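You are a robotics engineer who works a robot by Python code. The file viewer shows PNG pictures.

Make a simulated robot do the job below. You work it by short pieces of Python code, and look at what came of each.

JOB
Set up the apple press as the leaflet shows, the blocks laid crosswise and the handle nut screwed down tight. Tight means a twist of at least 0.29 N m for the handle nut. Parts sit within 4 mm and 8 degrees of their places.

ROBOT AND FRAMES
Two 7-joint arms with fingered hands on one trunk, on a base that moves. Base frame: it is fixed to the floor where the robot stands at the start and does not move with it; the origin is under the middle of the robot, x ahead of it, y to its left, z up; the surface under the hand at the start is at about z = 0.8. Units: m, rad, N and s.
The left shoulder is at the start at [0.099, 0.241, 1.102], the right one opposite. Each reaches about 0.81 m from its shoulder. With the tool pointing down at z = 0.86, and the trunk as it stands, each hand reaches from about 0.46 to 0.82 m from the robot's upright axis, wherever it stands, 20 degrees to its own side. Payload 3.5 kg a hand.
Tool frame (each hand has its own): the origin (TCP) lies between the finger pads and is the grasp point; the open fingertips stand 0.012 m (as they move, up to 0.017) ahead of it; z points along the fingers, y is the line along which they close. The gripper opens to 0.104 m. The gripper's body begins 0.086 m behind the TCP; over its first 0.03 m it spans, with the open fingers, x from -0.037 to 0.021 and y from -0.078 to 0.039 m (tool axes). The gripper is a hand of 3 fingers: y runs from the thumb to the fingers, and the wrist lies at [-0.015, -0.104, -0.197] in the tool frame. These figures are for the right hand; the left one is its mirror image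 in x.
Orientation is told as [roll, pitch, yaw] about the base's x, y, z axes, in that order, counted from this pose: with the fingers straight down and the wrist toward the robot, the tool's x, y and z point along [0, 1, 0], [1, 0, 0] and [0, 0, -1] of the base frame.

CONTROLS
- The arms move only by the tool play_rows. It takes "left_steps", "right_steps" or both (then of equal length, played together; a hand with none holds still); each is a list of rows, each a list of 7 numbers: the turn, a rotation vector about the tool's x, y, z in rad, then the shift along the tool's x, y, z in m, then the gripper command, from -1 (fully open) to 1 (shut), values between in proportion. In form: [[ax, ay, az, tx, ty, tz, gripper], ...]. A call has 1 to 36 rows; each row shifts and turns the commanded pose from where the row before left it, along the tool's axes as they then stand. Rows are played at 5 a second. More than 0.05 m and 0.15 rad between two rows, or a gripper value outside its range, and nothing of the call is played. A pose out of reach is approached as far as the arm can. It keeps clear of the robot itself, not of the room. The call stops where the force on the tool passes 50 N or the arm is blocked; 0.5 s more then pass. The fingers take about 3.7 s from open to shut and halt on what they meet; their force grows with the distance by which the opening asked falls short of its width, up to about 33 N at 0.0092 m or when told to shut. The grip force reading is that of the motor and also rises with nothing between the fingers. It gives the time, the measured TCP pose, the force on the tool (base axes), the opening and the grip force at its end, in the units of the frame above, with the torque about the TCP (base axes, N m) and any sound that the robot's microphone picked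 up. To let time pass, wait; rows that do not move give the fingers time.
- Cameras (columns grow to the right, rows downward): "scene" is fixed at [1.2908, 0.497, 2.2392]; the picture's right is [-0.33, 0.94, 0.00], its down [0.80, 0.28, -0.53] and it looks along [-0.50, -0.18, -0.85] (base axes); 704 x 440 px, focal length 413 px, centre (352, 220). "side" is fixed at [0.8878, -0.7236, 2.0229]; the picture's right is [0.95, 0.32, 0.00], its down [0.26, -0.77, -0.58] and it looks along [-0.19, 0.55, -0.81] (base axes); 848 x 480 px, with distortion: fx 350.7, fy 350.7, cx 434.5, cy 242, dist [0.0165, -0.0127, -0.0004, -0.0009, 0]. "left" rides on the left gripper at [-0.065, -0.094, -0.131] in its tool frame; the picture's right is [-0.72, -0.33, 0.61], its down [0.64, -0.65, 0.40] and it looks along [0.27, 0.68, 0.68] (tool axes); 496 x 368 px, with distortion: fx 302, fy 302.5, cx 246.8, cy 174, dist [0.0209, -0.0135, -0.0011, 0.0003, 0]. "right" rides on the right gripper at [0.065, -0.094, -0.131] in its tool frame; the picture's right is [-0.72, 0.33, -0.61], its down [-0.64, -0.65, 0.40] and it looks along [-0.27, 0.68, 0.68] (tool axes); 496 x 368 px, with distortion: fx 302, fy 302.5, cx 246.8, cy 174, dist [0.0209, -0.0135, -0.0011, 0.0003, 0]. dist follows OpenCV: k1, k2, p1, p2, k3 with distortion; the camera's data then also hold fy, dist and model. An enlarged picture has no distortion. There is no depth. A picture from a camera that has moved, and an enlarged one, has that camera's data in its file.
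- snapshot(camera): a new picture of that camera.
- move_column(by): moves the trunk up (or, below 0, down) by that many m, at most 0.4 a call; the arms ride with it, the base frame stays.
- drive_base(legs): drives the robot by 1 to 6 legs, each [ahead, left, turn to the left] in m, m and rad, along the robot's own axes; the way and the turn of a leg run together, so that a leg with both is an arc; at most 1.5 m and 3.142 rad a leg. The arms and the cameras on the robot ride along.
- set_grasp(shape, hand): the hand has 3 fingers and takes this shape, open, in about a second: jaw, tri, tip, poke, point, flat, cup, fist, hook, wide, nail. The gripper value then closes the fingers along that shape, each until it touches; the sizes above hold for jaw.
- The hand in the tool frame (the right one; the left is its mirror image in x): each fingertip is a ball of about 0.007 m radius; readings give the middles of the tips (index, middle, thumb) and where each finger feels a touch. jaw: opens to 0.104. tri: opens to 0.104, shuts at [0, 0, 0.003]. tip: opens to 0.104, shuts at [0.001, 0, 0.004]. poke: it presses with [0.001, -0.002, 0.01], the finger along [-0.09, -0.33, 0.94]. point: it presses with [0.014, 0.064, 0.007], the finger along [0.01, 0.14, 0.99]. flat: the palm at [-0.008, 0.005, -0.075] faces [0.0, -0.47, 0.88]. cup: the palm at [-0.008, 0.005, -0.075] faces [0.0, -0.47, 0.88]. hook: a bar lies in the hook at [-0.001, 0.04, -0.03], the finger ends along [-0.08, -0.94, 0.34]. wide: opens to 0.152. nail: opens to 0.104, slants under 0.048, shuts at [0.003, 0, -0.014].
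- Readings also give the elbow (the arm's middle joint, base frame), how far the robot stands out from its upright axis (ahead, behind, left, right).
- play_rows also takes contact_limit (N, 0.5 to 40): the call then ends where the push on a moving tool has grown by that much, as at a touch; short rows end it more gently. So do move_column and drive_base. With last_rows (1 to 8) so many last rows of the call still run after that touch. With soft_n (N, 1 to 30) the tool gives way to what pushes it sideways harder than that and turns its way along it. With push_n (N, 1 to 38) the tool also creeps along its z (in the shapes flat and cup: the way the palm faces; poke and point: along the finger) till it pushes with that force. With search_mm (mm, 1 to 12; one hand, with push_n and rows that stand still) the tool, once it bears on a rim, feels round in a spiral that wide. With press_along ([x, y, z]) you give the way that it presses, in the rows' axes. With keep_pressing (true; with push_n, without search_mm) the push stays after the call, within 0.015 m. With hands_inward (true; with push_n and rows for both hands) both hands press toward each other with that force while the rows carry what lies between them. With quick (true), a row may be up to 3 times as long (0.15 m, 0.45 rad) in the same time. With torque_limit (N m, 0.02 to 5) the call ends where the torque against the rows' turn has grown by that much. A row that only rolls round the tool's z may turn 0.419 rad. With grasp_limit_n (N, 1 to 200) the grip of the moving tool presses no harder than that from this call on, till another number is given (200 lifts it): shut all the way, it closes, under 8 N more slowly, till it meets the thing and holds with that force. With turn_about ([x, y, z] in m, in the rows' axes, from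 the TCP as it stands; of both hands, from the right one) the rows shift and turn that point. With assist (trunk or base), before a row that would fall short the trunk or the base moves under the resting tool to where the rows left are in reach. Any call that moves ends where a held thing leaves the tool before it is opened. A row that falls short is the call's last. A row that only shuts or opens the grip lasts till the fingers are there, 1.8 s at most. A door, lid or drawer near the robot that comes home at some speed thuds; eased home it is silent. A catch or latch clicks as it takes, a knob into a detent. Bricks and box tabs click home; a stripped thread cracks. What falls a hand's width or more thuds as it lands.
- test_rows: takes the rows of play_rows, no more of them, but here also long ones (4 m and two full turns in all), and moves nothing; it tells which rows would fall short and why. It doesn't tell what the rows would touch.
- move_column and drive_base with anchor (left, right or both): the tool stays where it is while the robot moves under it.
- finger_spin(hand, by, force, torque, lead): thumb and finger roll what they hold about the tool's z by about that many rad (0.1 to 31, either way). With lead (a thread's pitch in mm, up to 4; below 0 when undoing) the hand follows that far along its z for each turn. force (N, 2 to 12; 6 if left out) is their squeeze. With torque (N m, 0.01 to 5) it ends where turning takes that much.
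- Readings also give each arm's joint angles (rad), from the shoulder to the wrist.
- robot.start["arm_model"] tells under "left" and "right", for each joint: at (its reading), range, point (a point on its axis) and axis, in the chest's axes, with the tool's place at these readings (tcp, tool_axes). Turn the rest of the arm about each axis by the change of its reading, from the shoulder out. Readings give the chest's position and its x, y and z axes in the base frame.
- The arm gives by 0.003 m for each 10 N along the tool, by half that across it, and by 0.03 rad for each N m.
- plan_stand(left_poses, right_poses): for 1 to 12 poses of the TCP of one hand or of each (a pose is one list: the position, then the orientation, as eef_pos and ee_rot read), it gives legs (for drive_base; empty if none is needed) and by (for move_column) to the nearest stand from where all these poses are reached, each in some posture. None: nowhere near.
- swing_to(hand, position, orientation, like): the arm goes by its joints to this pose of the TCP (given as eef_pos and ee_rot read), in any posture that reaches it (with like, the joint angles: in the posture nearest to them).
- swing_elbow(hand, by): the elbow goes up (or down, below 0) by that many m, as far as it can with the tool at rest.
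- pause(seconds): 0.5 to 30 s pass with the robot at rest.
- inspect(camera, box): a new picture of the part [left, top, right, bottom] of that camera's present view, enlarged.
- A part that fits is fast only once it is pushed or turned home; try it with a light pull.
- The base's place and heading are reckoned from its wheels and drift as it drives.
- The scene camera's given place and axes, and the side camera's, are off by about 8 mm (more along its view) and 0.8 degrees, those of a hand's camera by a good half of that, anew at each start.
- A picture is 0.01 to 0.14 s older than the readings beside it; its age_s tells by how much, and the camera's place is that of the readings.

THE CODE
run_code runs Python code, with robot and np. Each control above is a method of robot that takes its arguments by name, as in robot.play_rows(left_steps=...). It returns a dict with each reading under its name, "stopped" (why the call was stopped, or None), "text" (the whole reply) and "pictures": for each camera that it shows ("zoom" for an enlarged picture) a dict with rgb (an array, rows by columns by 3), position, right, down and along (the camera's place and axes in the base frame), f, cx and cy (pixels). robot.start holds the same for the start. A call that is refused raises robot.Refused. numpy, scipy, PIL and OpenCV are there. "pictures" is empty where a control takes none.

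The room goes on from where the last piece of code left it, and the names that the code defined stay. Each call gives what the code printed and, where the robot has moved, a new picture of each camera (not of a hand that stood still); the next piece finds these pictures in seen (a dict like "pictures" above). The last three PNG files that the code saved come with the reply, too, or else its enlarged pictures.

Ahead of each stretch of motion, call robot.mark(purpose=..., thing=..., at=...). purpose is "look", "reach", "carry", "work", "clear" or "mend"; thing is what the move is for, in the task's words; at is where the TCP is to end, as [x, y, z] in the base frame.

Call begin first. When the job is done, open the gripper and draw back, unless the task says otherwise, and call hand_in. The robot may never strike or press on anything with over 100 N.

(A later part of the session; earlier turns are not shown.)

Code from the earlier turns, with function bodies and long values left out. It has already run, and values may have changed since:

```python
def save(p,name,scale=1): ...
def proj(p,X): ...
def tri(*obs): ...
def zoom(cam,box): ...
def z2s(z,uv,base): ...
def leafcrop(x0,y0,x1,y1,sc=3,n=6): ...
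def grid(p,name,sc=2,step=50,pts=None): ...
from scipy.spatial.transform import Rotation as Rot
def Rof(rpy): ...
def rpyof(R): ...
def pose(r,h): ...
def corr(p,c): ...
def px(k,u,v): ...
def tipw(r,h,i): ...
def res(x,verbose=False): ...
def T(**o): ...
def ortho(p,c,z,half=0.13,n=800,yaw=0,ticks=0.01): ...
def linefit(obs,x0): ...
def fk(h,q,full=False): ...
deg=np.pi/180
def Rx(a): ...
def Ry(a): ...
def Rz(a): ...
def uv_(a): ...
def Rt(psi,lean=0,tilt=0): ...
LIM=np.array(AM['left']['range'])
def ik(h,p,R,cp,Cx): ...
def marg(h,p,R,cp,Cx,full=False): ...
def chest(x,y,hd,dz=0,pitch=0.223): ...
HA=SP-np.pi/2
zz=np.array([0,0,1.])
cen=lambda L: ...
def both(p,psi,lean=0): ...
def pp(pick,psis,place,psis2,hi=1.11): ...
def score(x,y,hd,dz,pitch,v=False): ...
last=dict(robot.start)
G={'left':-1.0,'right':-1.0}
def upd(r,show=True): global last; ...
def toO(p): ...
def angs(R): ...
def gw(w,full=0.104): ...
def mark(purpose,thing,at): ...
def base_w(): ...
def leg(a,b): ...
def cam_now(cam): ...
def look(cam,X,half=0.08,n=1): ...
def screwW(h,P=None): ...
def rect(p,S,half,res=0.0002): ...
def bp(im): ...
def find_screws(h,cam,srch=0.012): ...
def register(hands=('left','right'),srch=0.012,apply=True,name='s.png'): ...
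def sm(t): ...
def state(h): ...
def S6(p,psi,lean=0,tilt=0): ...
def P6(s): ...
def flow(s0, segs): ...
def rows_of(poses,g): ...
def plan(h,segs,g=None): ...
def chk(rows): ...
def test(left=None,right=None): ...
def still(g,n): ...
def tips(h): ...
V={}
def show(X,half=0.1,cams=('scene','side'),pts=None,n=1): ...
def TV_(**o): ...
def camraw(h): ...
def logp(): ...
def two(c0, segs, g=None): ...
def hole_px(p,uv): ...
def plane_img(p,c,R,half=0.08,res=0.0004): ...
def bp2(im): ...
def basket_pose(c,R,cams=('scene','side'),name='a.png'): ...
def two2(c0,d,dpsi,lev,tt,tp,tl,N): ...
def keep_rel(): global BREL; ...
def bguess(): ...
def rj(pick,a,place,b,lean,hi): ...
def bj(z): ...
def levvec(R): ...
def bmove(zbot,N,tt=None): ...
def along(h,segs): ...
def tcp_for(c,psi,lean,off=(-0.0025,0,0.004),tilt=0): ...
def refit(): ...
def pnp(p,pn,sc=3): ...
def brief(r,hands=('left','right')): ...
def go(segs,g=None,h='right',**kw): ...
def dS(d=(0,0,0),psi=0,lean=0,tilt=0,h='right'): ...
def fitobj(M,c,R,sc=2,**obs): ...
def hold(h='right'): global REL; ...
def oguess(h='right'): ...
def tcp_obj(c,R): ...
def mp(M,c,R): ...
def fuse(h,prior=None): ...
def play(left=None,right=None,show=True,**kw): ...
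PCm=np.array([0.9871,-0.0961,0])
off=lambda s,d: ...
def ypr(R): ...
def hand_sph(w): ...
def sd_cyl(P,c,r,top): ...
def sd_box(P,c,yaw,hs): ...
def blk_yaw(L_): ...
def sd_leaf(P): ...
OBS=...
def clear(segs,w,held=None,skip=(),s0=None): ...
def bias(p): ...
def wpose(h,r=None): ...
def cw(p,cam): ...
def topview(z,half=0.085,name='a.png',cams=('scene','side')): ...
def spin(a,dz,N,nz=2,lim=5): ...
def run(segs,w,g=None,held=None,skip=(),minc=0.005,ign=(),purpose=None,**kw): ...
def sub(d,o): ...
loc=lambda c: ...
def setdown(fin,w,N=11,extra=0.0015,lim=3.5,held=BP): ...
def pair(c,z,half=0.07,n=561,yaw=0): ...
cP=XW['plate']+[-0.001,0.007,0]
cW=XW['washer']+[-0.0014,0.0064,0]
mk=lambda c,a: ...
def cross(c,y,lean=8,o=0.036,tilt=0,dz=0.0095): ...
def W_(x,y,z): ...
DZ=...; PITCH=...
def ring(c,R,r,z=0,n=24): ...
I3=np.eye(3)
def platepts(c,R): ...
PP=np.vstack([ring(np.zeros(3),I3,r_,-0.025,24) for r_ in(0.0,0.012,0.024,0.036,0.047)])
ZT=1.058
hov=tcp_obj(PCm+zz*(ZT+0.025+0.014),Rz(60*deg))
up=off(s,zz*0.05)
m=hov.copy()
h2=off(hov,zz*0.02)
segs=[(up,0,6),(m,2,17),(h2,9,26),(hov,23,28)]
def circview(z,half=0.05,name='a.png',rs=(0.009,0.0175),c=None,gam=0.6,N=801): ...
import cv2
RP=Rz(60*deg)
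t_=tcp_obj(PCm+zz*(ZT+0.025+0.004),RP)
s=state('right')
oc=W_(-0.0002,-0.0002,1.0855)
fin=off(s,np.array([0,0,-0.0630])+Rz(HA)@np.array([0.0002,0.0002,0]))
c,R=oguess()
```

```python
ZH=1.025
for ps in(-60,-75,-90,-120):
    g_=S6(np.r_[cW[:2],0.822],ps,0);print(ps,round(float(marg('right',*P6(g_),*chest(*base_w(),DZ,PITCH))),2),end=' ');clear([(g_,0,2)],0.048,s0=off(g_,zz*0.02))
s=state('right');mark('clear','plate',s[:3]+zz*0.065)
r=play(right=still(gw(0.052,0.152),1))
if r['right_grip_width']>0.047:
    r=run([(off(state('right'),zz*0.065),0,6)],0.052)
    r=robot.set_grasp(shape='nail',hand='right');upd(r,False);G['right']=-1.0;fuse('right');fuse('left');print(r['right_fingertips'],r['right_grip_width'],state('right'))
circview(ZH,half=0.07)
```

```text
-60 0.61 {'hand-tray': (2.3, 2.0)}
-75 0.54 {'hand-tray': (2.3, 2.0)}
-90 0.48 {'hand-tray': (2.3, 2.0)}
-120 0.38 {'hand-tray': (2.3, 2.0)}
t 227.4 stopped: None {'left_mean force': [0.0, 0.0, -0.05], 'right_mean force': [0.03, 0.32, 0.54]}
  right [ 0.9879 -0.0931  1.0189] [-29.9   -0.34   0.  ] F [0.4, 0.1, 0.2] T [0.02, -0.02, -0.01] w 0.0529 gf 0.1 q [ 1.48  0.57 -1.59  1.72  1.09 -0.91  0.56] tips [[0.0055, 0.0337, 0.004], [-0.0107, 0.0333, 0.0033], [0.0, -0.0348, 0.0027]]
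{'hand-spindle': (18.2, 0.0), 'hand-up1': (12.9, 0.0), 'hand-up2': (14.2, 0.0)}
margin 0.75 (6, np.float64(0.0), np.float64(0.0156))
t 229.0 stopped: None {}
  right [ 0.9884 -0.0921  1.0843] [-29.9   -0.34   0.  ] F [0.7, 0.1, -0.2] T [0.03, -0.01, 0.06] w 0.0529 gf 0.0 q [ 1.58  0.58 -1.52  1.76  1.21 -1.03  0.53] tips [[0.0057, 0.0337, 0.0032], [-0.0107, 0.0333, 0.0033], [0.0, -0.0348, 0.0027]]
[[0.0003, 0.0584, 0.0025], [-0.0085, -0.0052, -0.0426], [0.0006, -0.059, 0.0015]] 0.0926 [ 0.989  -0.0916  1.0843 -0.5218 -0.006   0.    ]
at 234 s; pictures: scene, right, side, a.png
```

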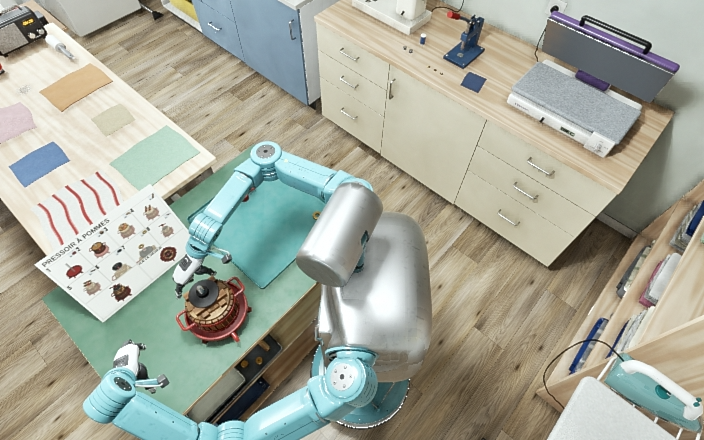

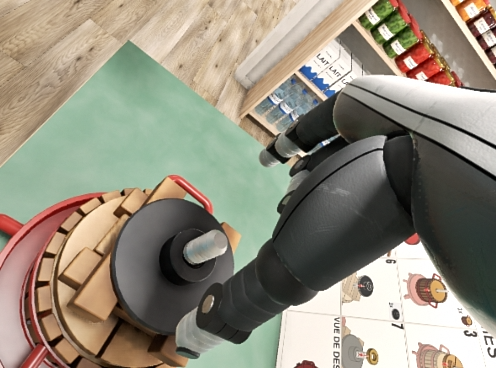

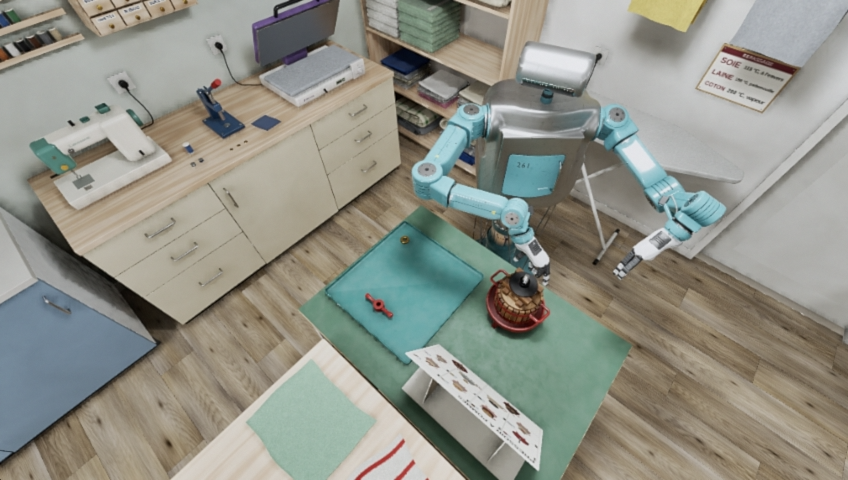

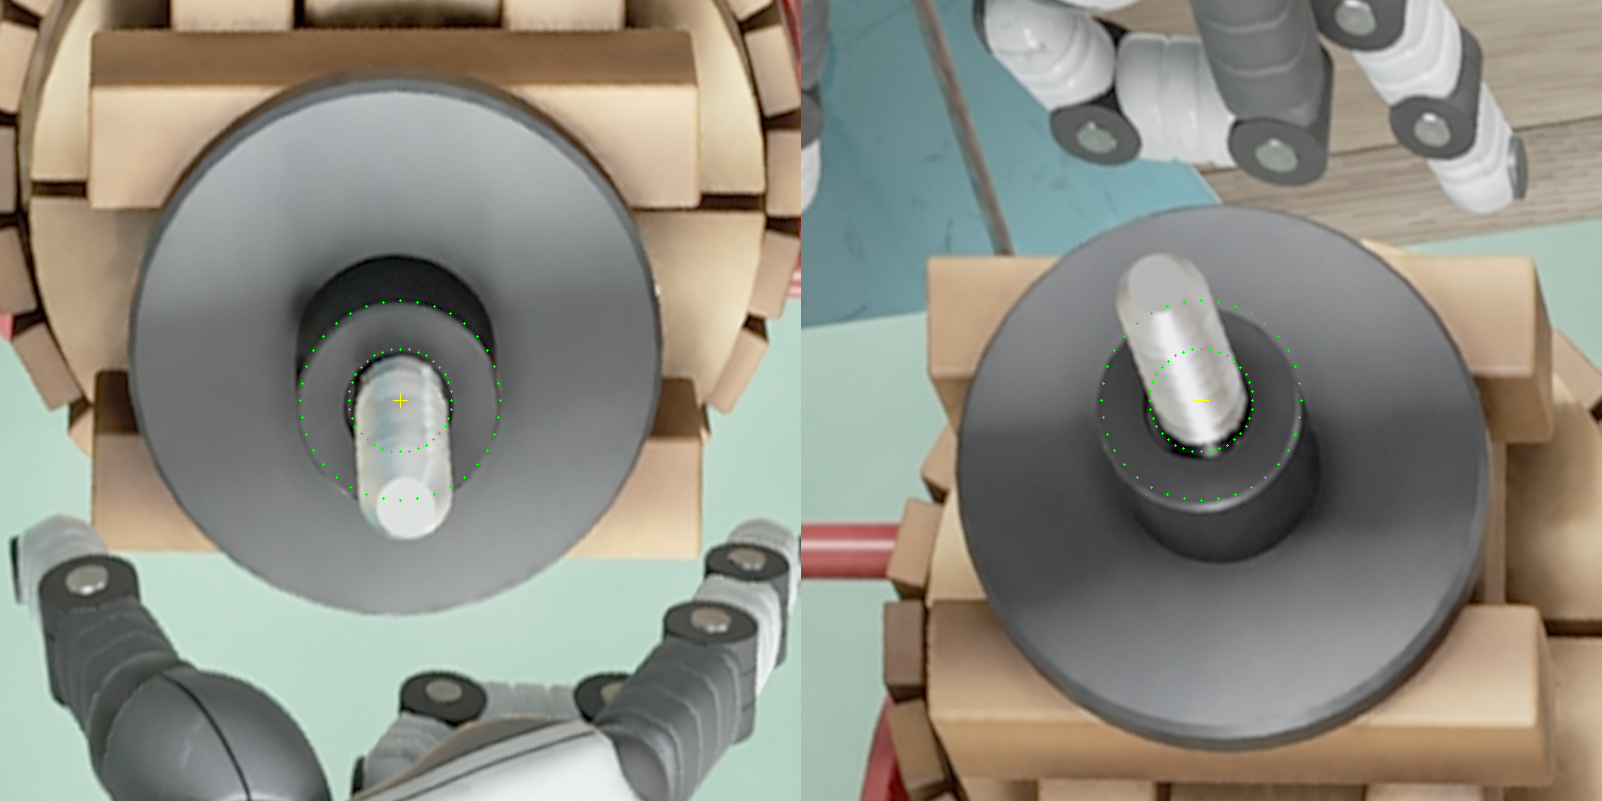

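```python
OBS['disc']=lambda P:sd_cyl(P,PCm,0.0475,ZH-0.0175);OBS['hub']=lambda P:sd_cyl(P,PCm,0.0178,ZH)
hW=S6(np.r_[cW[:2],0.838],-60,0)
s=state('right')
m=S6([0.60,-0.045,1.0],-52,0)
m2=hW.copy();m2[2]=0.87
segs=[(m,0,16),(m2,10,22),(hW,18,25)]
r=run(segs,[0.104,0.048],g=gw(0.048),purpose=('reach','washer',np.r_[cW[:2],0.812]))
print(tips('right'),(tips('right')[0]+tips('right')[2])/2-cW)
show(cW+zz*0.01,0.06,('side','right'),pts=np.vstack([ring(cW,I3,0.01875),ring(cW,I3,0.009,0,12),tips('right')]),n=2)
register(('right',),apply=False,name=None)
```

```text
{'hand-spindle': (5.7, 3.9), 'hand-tray': (18.3, 25.0)}
margin 0.24 (25, np.float64(0.037), np.float64(0.0399))
t 242.0 stopped: None {}
  right [0.4861 0.0635 0.8393] [-59.46   0.     0.  ] F [-0.3, 0.8, 1.1] T [-0.02, 0.01, -0.02] w 0.0482 gf 0.0 q [ 1.63  1.93 -2.58  1.89  0.86  0.02  0.24] tips [[0.0011, 0.0307, -0.0138], [-0.0089, -0.0037, -0.0471], [0.0005, -0.0318, -0.0142]]
[[0.5027 0.0376 0.8531]
 [0.4766 0.0621 0.8864]
 [0.4704 0.0911 0.8535]] [ 0.002  -0.003   0.0376]
right {'side': 4} seen minus reckoned (mm) [-0.7  0.3  0.5]
at 242 s; pictures: scene, right, side, a.png, b.png
```

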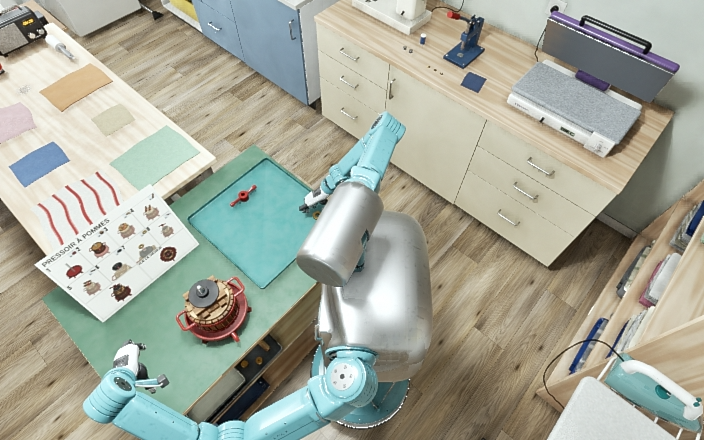

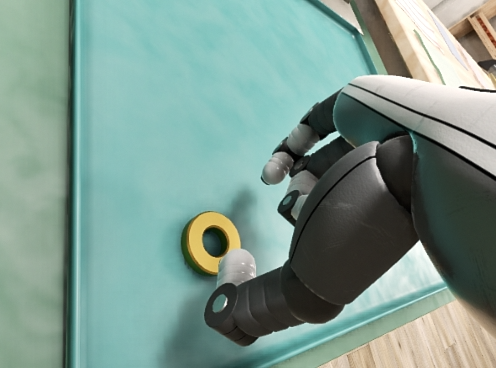

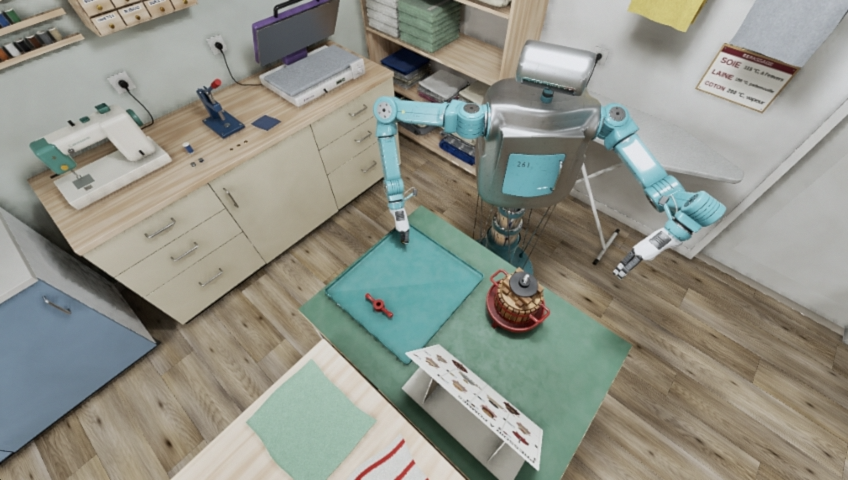

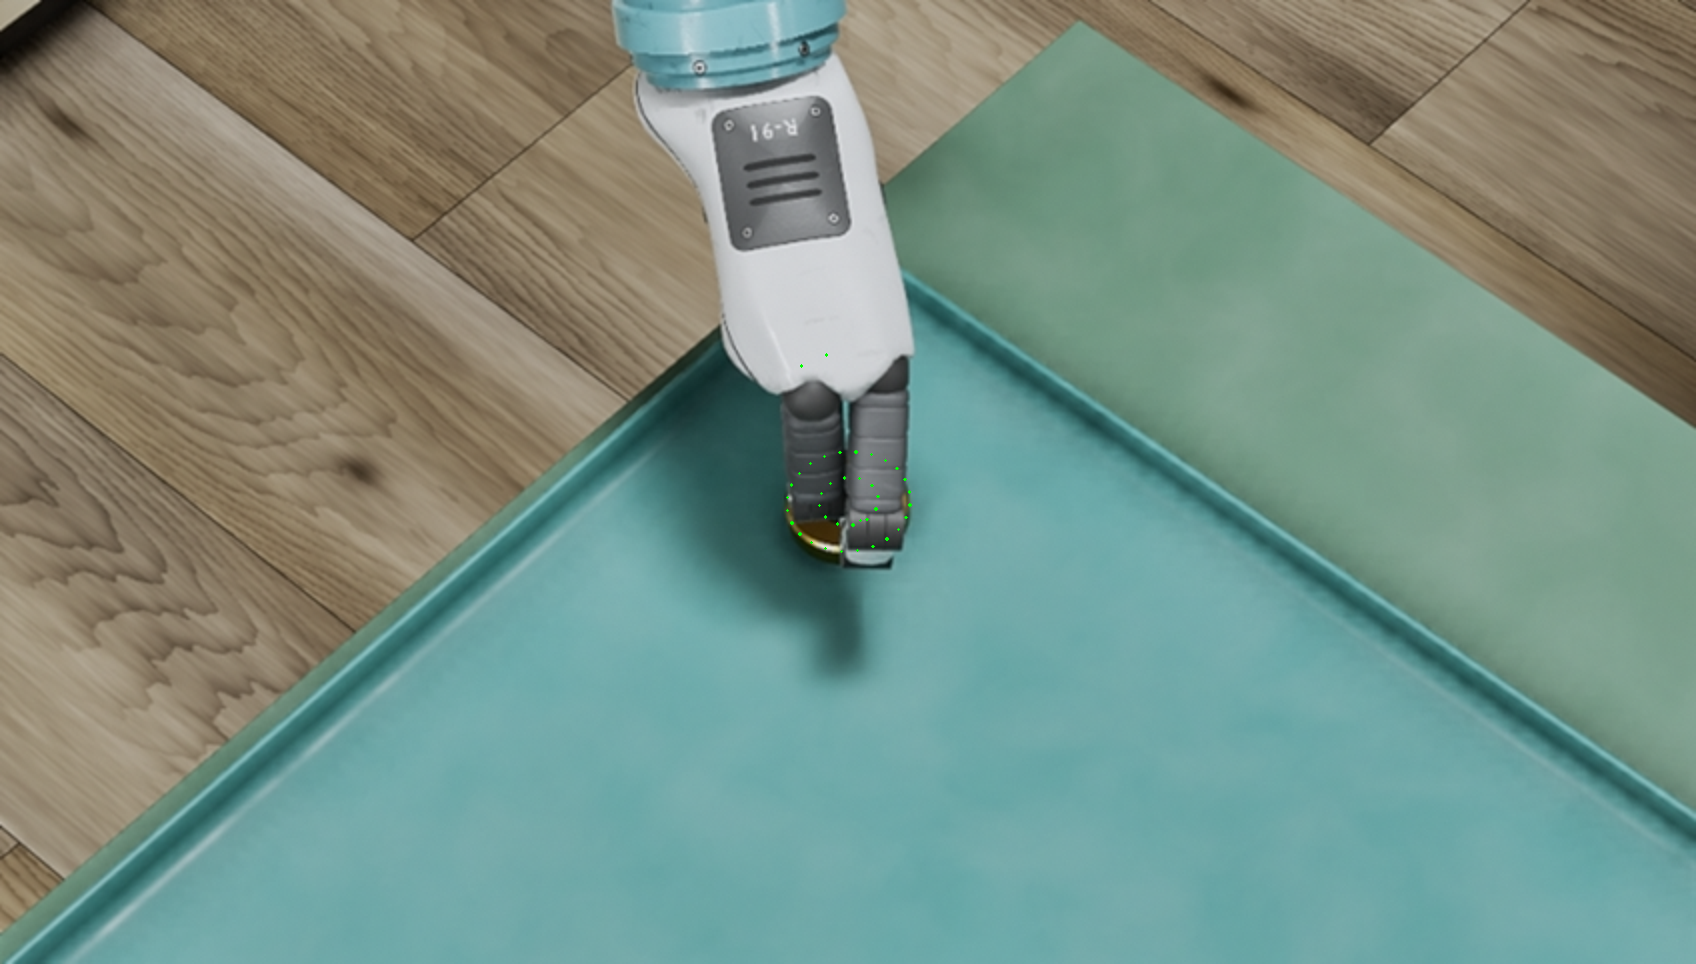

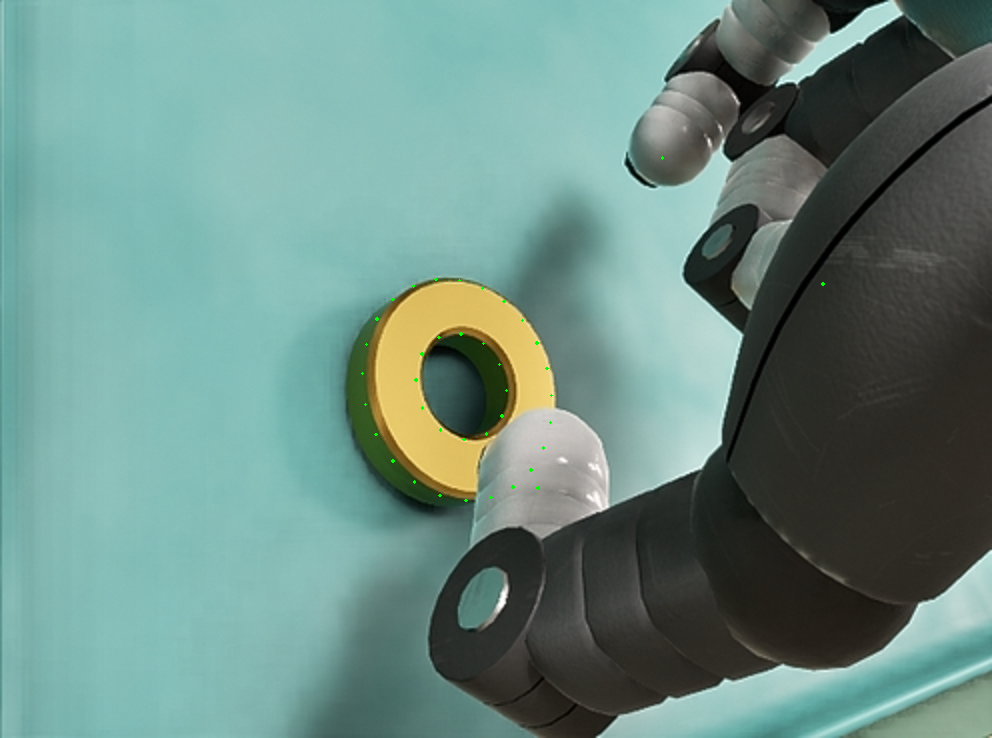

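```python
gW=S6(tcp_for(np.r_[cW[:2]+[0.0003,-0.0002],0.8195],-78,0,(0.0008,-0.0006,-0.014)),-78,0)
segs=[(off(gW,zz*0.014),0,5),(gW,3,8)]
print(robot.test_rows(right_steps=plan('right',segs))['text'])
r=run(segs,0.048,ign=('hand-tray',),contact_limit=3)
print(tips('right'),(tips('right')[0]+tips('right')[2])/2-cW)
show(cW+zz*0.005,0.05,('side','right'),pts=np.vstack([ring(cW,I3,0.01875),ring(cW,I3,0.009,0,12),tips('right')]),n=2)
register(('right',),apply=False,name=None)
```

```text
right hand would fall short: row 2, 3, 4, 5 (row 2: joint 3 at its end (1 is at the shoulder); short by 0.005 m and 0.087 rad; another posture of the arm reaches the last pose; with assist the robot looks for a place from which the rows are in reach)
right fingertips at the last pose, as now bent (base frame): [[0.484, 0.031, 0.818], [0.467, 0.064, 0.851], [0.471, 0.093, 0.818]]
{'hand-tray': (-14.2, 8.0)}
margin 0.53 (8, np.float64(0.096), np.float64(0.0064))
right hand would fall short: row 2, 3, 4, 5 (row 2: joint 3 at its end (1 is at the shoulder); short by 0.005 m and 0.087 rad; another posture of the arm reaches the last pose; with assist the robot looks for a place from which the rows are in reach)
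right fingertips at the last pose, as now bent (base frame): [[0.484, 0.031, 0.818], [0.467, 0.064, 0.851], [0.471, 0.093, 0.818]]
NOT RUN {}
[[0.5027 0.0376 0.8531]
 [0.4766 0.0621 0.8864]
 [0.4704 0.0911 0.8535]] [ 0.002  -0.003   0.0376]
right {'side': 4} seen minus reckoned (mm) [-0.7  0.3  0.5]
at 242 s; pictures: scene, side, a.png, b.png
```

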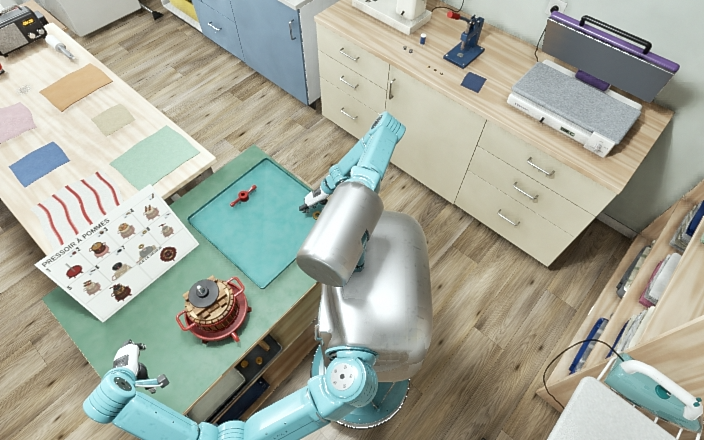

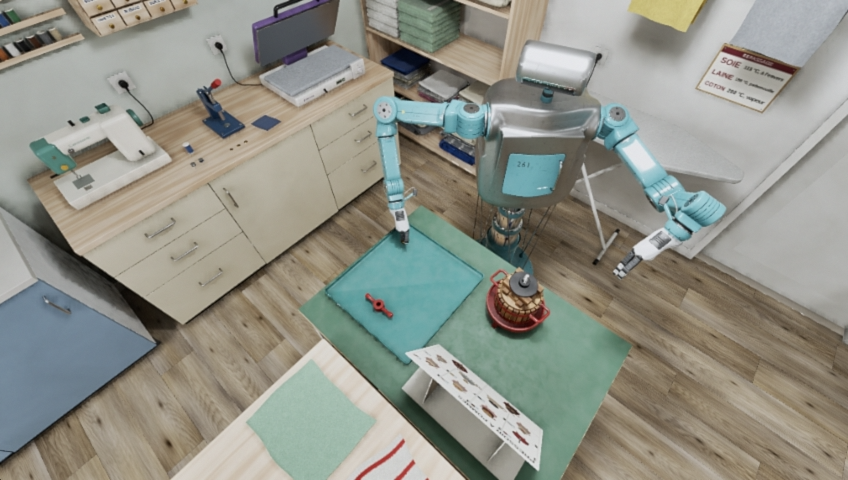

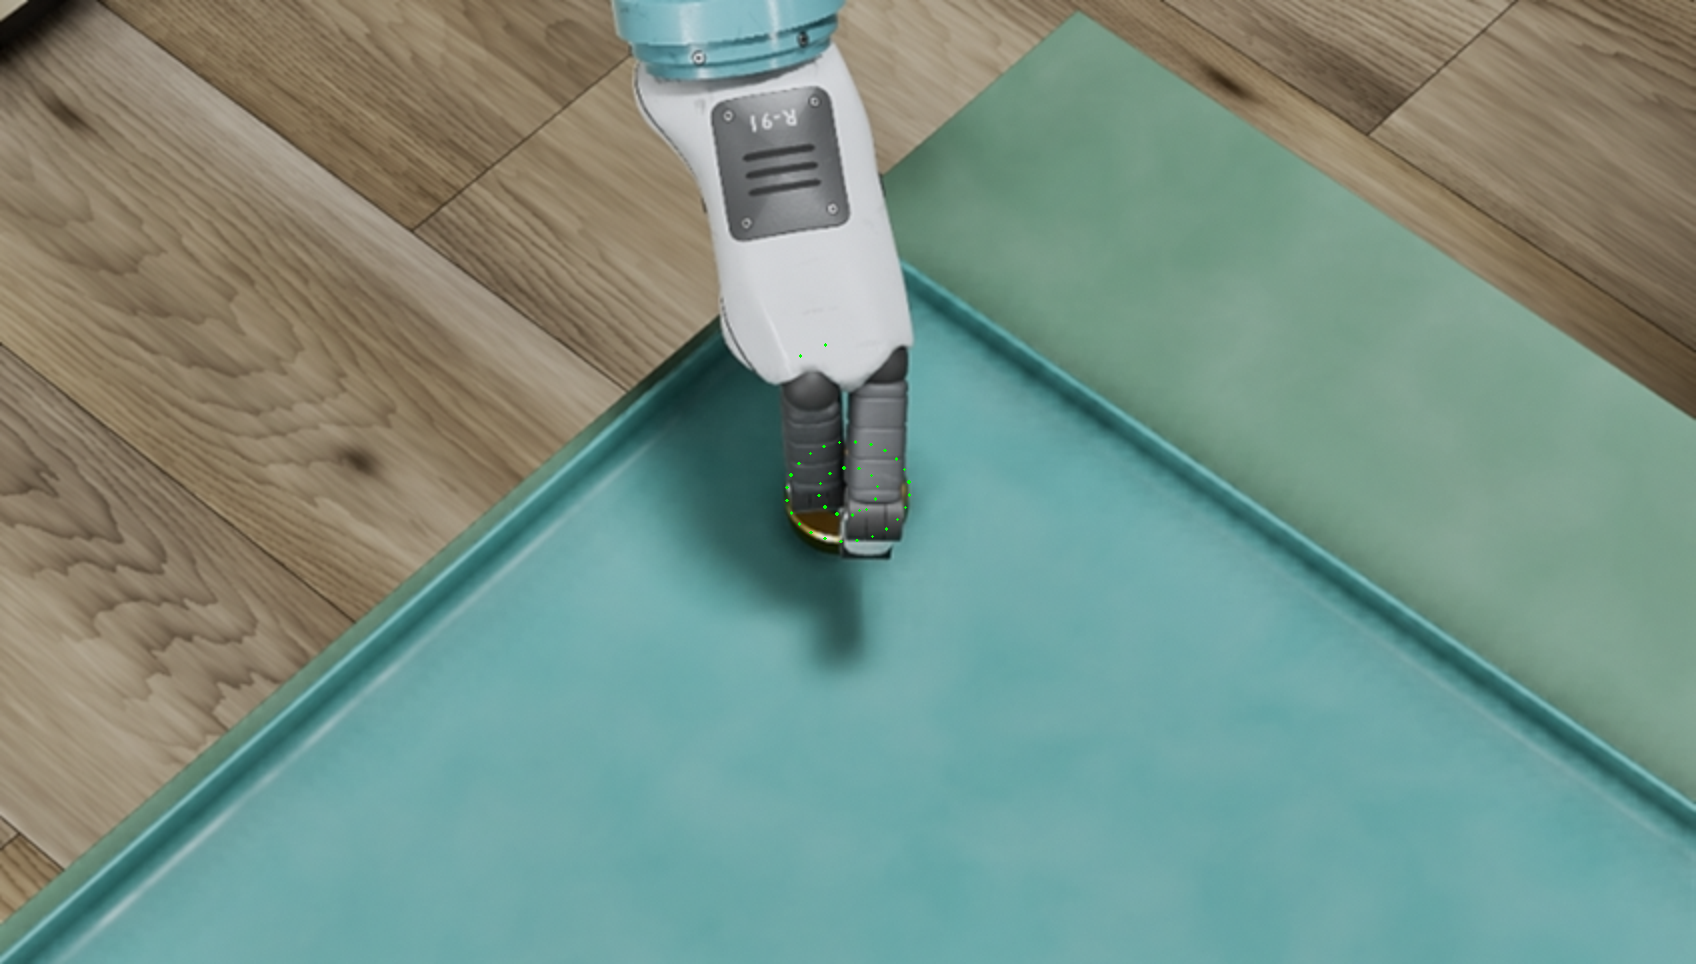

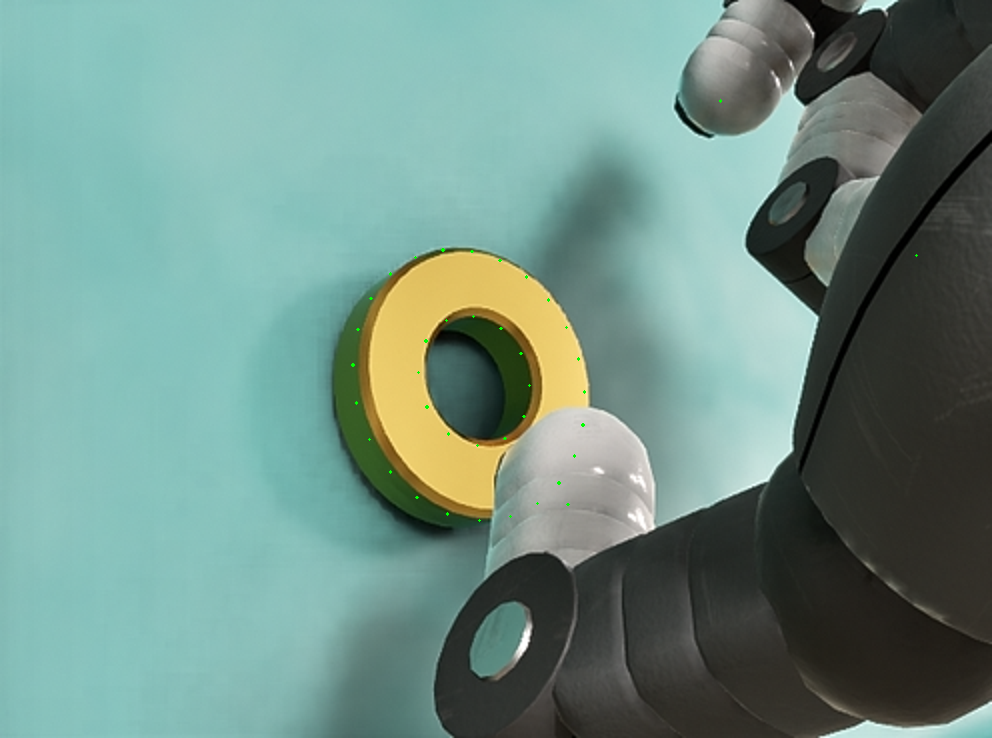

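```python
print(last['right_elbow'],last['right_joint angles'])
cp,Cx=chest(*base_w(),DZ,PITCH)
o,d=ik('right',*P6(state('right')),cp,Cx);Q,El,Ew=o
ok=np.minimum(Q-LIM[:,0],LIM[:,1]-Q).min(1)>-0.1
idx=np.where(ok)[0]
for i in idx[::max(1,len(idx)//40)]: print(Q[i].round(2),Ew[i].round(3))
for ps in(-50,-55,-59.5,-65):
    g_=S6(tcp_for(np.r_[cW[:2],0.8135],ps,0,(0.0008,-0.0006,-0.014)),ps,0)
    print(ps,robot.test_rows(right_steps=plan('right',[(off(g_,zz*0.02),0,5),(g_,3,8),(off(g_,zz*0.03),8,12)]))['text'][:200])
```

```text
[0.3591, 0.2855, 1.2673] [1.627, 1.934, -2.581, 1.894, 0.857, 0.021, 0.237]
[ 1.55  0.63  2.52  1.91 -1.   -1.42 -3.04] [0.557 0.016 1.243]
[ 1.59  0.68  2.54  1.91 -1.03 -1.38 -3.07] [0.545 0.019 1.252]
[ 1.63  0.72  2.56  1.91 -1.06 -1.32 -3.1 ] [0.534 0.024 1.261]
[ 1.75  0.86  2.6   1.91 -1.15 -1.17  3.1 ] [0.499 0.043 1.284]
[ 1.8   0.91  2.61  1.91 -1.17 -1.11  3.07] [0.487 0.05  1.291]
[ 1.84  0.96  2.61  1.91 -1.2  -1.06  3.05] [0.476 0.059 1.297]
[ 1.89  1.01  2.61  1.91 -1.22 -1.    3.02] [0.465 0.069 1.302]
[ 1.95  1.05  2.61  1.91 -1.25 -0.95  3.  ] [0.455 0.079 1.306]
[ 2.    1.1   2.6   1.91 -1.27 -0.89  2.98] [0.444 0.09  1.309]
[ 2.07  1.15  2.59  1.91 -1.29 -0.83  2.95] [0.435 0.101 1.312]
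[ 2.15  1.19  2.56  1.91 -1.32 -0.78  2.93] [0.425 0.113 1.314]
[ 2.24  1.24  2.52  1.91 -1.34 -0.72  2.91] [0.417 0.126 1.316]
[ 2.35  1.28  2.46  1.91 -1.36 -0.66  2.89] [0.408 0.138 1.316]
[ 2.48  1.32  2.37  1.91 -1.38 -0.61  2.87] [0.401 0.152 1.316]
[ 2.66  1.36  2.23  1.91 -1.4  -0.55  2.85] [0.394 0.165 1.314]
[ 2.9   1.39  2.04  1.91 -1.42 -0.49  2.83] [0.387 0.179 1.312]
[-1.23  0.98  0.53  1.91  1.51 -0.28 -0.59] [0.375 0.349 1.223]
[-1.18  0.93  0.53  1.91  1.48 -0.33 -0.6 ] [0.38  0.359 1.213]
[-1.14  0.89  0.54  1.91  1.46 -0.39 -0.62] [0.385 0.369 1.202]
[-1.09  0.84  0.55  1.91  1.44 -0.45 -0.64] [0.392 0.377 1.191]
[-1.05  0.79  0.56  1.91  1.42 -0.51 -0.66] [0.398 0.385 1.18 ]
[-1.01  0.75  0.58  1.91  1.4  -0.57 -0.67] [0.406 0.392 1.168]
[-0.97  0.7   0.59  1.91  1.37 -0.63 -0.69] [0.414 0.398 1.157]
[-0.93  0.65  0.61  1.91  1.35 -0.68 -0.71] [0.422 0.403 1.145]
[-0.89  0.61  0.63  1.91  1.33 -0.74 -0.73] [0.432 0.408 1.134]
[-0.85  0.57  0.65  1.91  1.31 -0.8  -0.75] [0.441 0.411 1.122]
[-0.81  0.52  0.67  1.91  1.29 -0.85 -0.78] [0.451 0.414 1.111]
[-0.77  0.48  0.7   1.91  1.26 -0.91 -0.8 ] [0.462 0.415 1.1  ]
[-0.73  0.44  0.72  1.91  1.24 -0.97 -0.82] [0.473 0.415 1.089]
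[-0.69  0.4   0.75  1.91  1.21 -1.02 -0.85] [0.484 0.415 1.079]
[-0.65  0.36  0.78  1.91  1.19 -1.08 -0.87] [0.495 0.413 1.069]
[-0.61  0.32  0.81  1.91  1.16 -1.13 -0.9 ] [0.507 0.411 1.059]
[-0.57  0.28  0.84  1.91  1.14 -1.18 -0.92] [0.518 0.407 1.049]
[-0.53  0.25  0.87  1.91  1.11 -1.24 -0.95] [0.53  0.403 1.041]
[-0.48  0.21  0.9   1.91  1.08 -1.29 -0.98] [0.542 0.398 1.032]
[-0.44  0.18  0.94  1.91  1.05 -1.34 -1.01] [0.553 0.391 1.025]
[-0.39  0.15  0.97  1.91  1.02 -1.39 -1.04] [0.565 0.384 1.018]
[-0.35  0.12  1.01  1.91  0.98 -1.44 -1.07] [0.576 0.376 1.011]
[-0.3   0.09  1.05  1.91  0.95 -1.49 -1.1 ] [0.587 0.368 1.005]
[-0.25  0.06  1.09  1.91  0.92 -1.54 -1.14] [0.598 0.358 1.   ]
[-0.2   0.04  1.13  1.91  0.88 -1.58 -1.18] [0.609 0.348 0.996]
[-0.15  0.02  1.17  1.91  0.84 -1.63 -1.21] [0.619 0.337 0.992]
[-0.1  -0.    1.21  1.91  0.8  -1.67 -1.25] [0.629 0.326 0.99 ]
[-0.05 -0.02  1.26  1.91  0.76 -1.71 -1.3 ] [0.638 0.314 0.988]
[ 0.01 -0.04  1.3   1.91  0.71 -1.75 -1.34] [0.647 0.301 0.986]
[ 0.06 -0.05  1.35  1.91  0.66 -1.79 -1.39] [0.655 0.288 0.986]
[ 0.11 -0.06  1.39  1.91  0.62 -1.82 -1.44] [0.663 0.275 0.986]
[ 0.17 -0.07  1.44  1.91  0.56 -1.86 -1.49] [0.67  0.262 0.988]
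[ 0.22 -0.08  1.49  1.91  0.51 -1.89 -1.54] [0.676 0.248 0.99 ]
[ 0.28 -0.08  1.54  1.91  0.46 -1.92 -1.59] [0.682 0.234 0.992]
[ 0.33 -0.08  1.58  1.91  0.4  -1.94 -1.65] [0.687 0.22  0.996]
[ 0.39 -0.08  1.63  1.91  0.34 -1.96 -1.71] [0.691 0.206 1.   ]
[ 0.44 -0.07  1.68  1.91  0.28 -1.98 -1.77] [0.694 0.192 1.005]
[ 0.5  -0.07  1.73  1.91  0.22 -1.99 -1.83] [0.697 0.178 1.011]
[ 0.55 -0.06  1.77  1.91  0.15 -2.   -1.9 ] [0.699 0.164 1.017]
[ 0.6  -0.04  1.82  1.91  0.09 -2.01 -1.96] [0.7   0.15  1.025]
[ 0.66 -0.03  1.86  1.91  0.02 -2.01 -2.03] [0.7   0.137 1.032]
[ 0.71 -0.01  1.91  1.91 -0.04 -2.01 -2.09] [0.699 0.124 1.04 ]
[ 0.76  0.01  1.95  1.91 -0.11 -2.01 -2.16] [0.698 0.112 1.049]
[ 0.81  0.03  1.99  1.91 -0.17 -2.   -2.22] [0.695 0.1   1.059]
[ 0.86  0.05  2.03  1.91 -0.24 -1.99 -2.28] [0.692 0.089 1.068]
[ 0.91  0.08  2.07  1.91 -0.3  -1.97 -2.35] [0.688 0.078 1.079]
[ 0.96  0.1   2.11  1.91 -0.36 -1.95 -2.41] [0.684 0.068 1.089]
[ 1.    0.13  2.15  1.91 -0.42 -1.93 -2.47] [0.678 0.058 1.1  ]
[ 1.05  0.16  2.19  1.91 -0.48 -1.91 -2.52] [0.672 0.05  1.111]
[ 1.09  0.2   2.22  1.91 -0.53 -1.88 -2.58] [0.665 0.042 1.122]
[ 1.14  0.23  2.26  1.91 -0.58 -1.85 -2.63] [0.658 0.035 1.134]
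[ 1.18  0.27  2.29  1.91 -0.63 -1.81 -2.68] [0.65  0.029 1.145]
[ 1.22  0.3   2.32  1.91 -0.68 -1.78 -2.73] [0.641 0.023 1.157]
[ 1.27  0.34  2.35  1.91 -0.73 -1.74 -2.77] [0.632 0.019 1.168]
[ 1.31  0.38  2.38  1.91 -0.77 -1.7  -2.82] [0.622 0.016 1.179]
[ 1.35  0.42  2.41  1.91 -0.81 -1.66 -2.86] [0.612 0.013 1.191]
[ 1.39  0.46  2.43  1.91 -0.85 -1.61 -2.9 ] [0.602 0.012 1.202]
[ 1.43  0.5   2.46  1.91 -0.89 -1.57 -2.93] [0.591 0.011 1.213]
[ 1.47  0.55  2.48  1.91 -0.93 -1.52 -2.97] [0.58  0.012 1.223]
[ 1.51  0.59  2.5   1.91 -0.96 -1.47 -3.01] [0.569 0.014 1.233]
-50 every row is in reach
right fingertips at the last pose, as now bent (base frame): [[0.497, 0.038, 0.842], [0.467, 0.059, 0.875], [0.457, 0.087, 0.842]]
-55 every row is in reach
right fingertips at the last pose, as now bent (base frame): [[0.495, 0.037, 0.842], [0.467, 0.06, 0.875], [0.459, 0.089, 0.842]]
-59.5 every row is in reach
right fingertips at the last pose, as now bent (base frame): [[0.493, 0.035, 0.842], [0.466, 0.06, 0.875], [0.461, 0.09, 0.842]]
-65 right hand would fall short: row 2, 3, 4, 5, 6, 7 (row 2: joint 3 at its end (1 is at the shoulder); short by 0.005 m and 0.017 rad; another posture of the arm reaches the last pose; with assist the r
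at 242 s; pictures: scene, side
```

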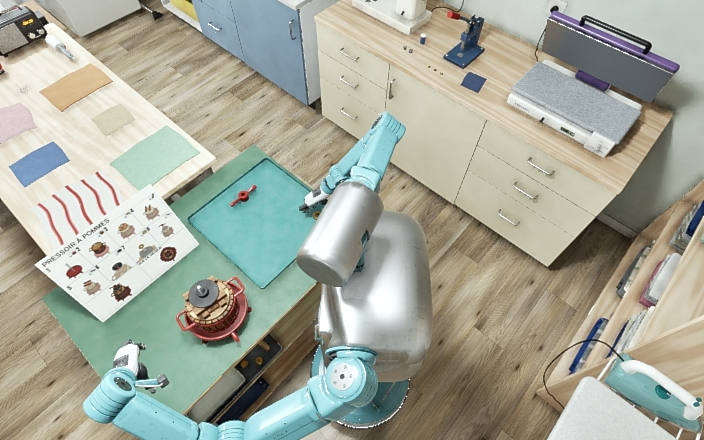

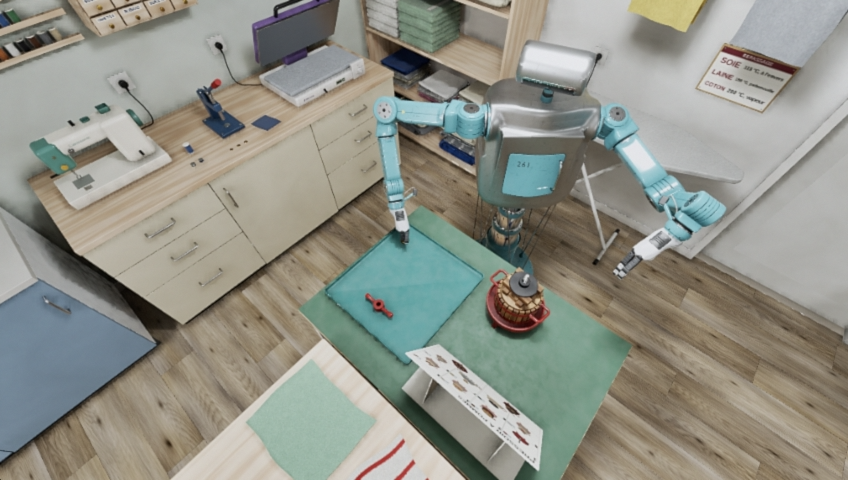

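```python
for ps in(-50,-55,-59.5):
    p,R=P6(S6(tcp_for(np.r_[cW[:2],0.8155],ps,0,(0.0008,-0.0006,-0.014)),ps,0))
    K=p+np.array([[0,-0.057,-0.026],[0,-0.045,-0.02]])@R.T
    print(ps,K,OBS['tray'](K)-[0.011,0.009])
X=np.r_[cW[:2],0.82];save(ortho(look('side',X,0.12,2),X,0.82,0.1,801,0),'a.png')
V['right']=look('right',cW,0.15,2);p,R=wpose('right');grid(V['right'],'b.png',2,pts=p+np.array([[0.01,-0.057,-0.026],[0.01,-0.05,-0.026],[0.01,-0.057,-0.036]])@R.T)
```

```text
-50 [[0.4477 0.11   0.8275]
 [0.4554 0.1008 0.8215]] [0.0078 0.0038]
-55 [[0.4515 0.1131 0.8275]
 [0.4584 0.1032 0.8215]] [0.0078 0.0038]
-59.5 [[0.4552 0.1155 0.8275]
 [0.4613 0.1052 0.8215]] [0.0078 0.0038]
at 242 s; pictures: a.png, b.png
```

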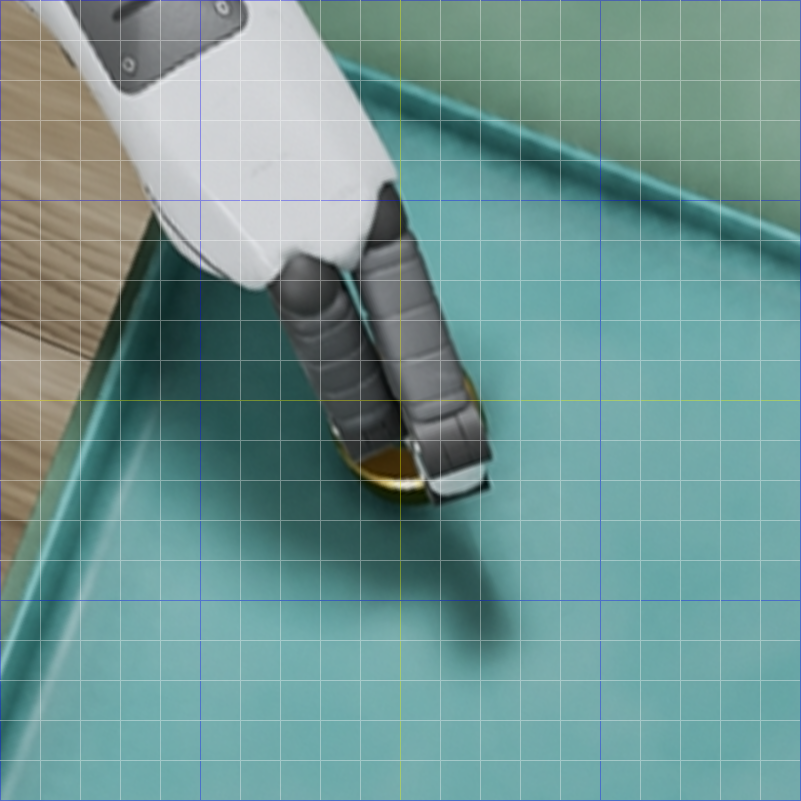

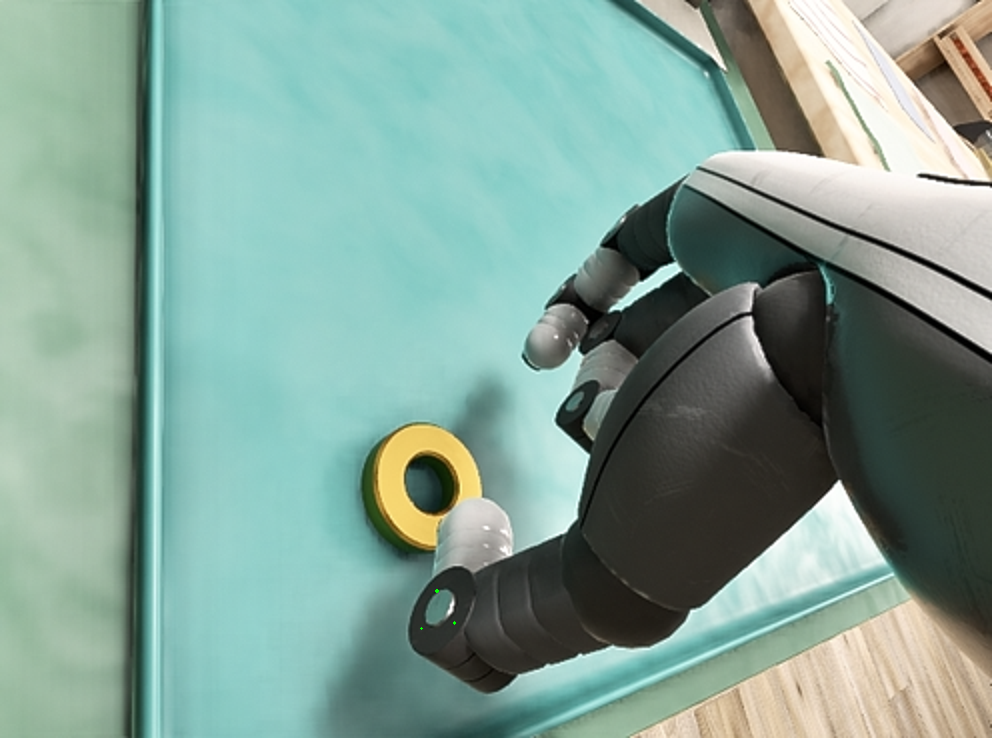

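```python
gW=S6(tcp_for(np.r_[cW[:2]+[0.0003,-0.0002],0.8195],-56,0,(0.0008,-0.0006,-0.014)),-56,0)
segs=[(off(gW,zz*0.016),0,4),(gW,2,8)]
r=run(segs,0.048,ign=('hand-tray',),contact_limit=3)
print(tips('right'),(tips('right')[0]+tips('right')[2])/2-cW)
show(cW+zz*0.005,0.05,('side','right'),pts=np.vstack([ring(cW,I3,0.01875),ring(cW,I3,0.009,0,12),tips('right')]),n=2)
register(('right',),apply=False,name=None)
```

```text
{'hand-tray': (-14.2, 8.0)}
margin 0.6 (8, np.float64(0.021), np.float64(0.0074))
t 244.2 stopped: None {}
  right [0.4849 0.0666 0.8054] [-55.96   0.23  -0.17] F [-0.4, -0.9, 0.3] T [-0.02, -0.01, -0.03] w 0.0482 gf 0.1 q [ 1.35  1.65 -2.58  1.77  1.44  0.35 -0.21] tips [[0.0011, 0.0307, -0.0138], [-0.0089, -0.0037, -0.0471], [0.0005, -0.0318, -0.0142]]
[[0.5029 0.0418 0.8193]
 [0.4752 0.0647 0.8524]
 [0.4674 0.0933 0.8195]] [0.0006 0.0002 0.0037]
right {'side': 3} seen minus reckoned (mm) [-0.4  0.4  1.2]
at 244 s; pictures: scene, right, side, a.png, b.png
```

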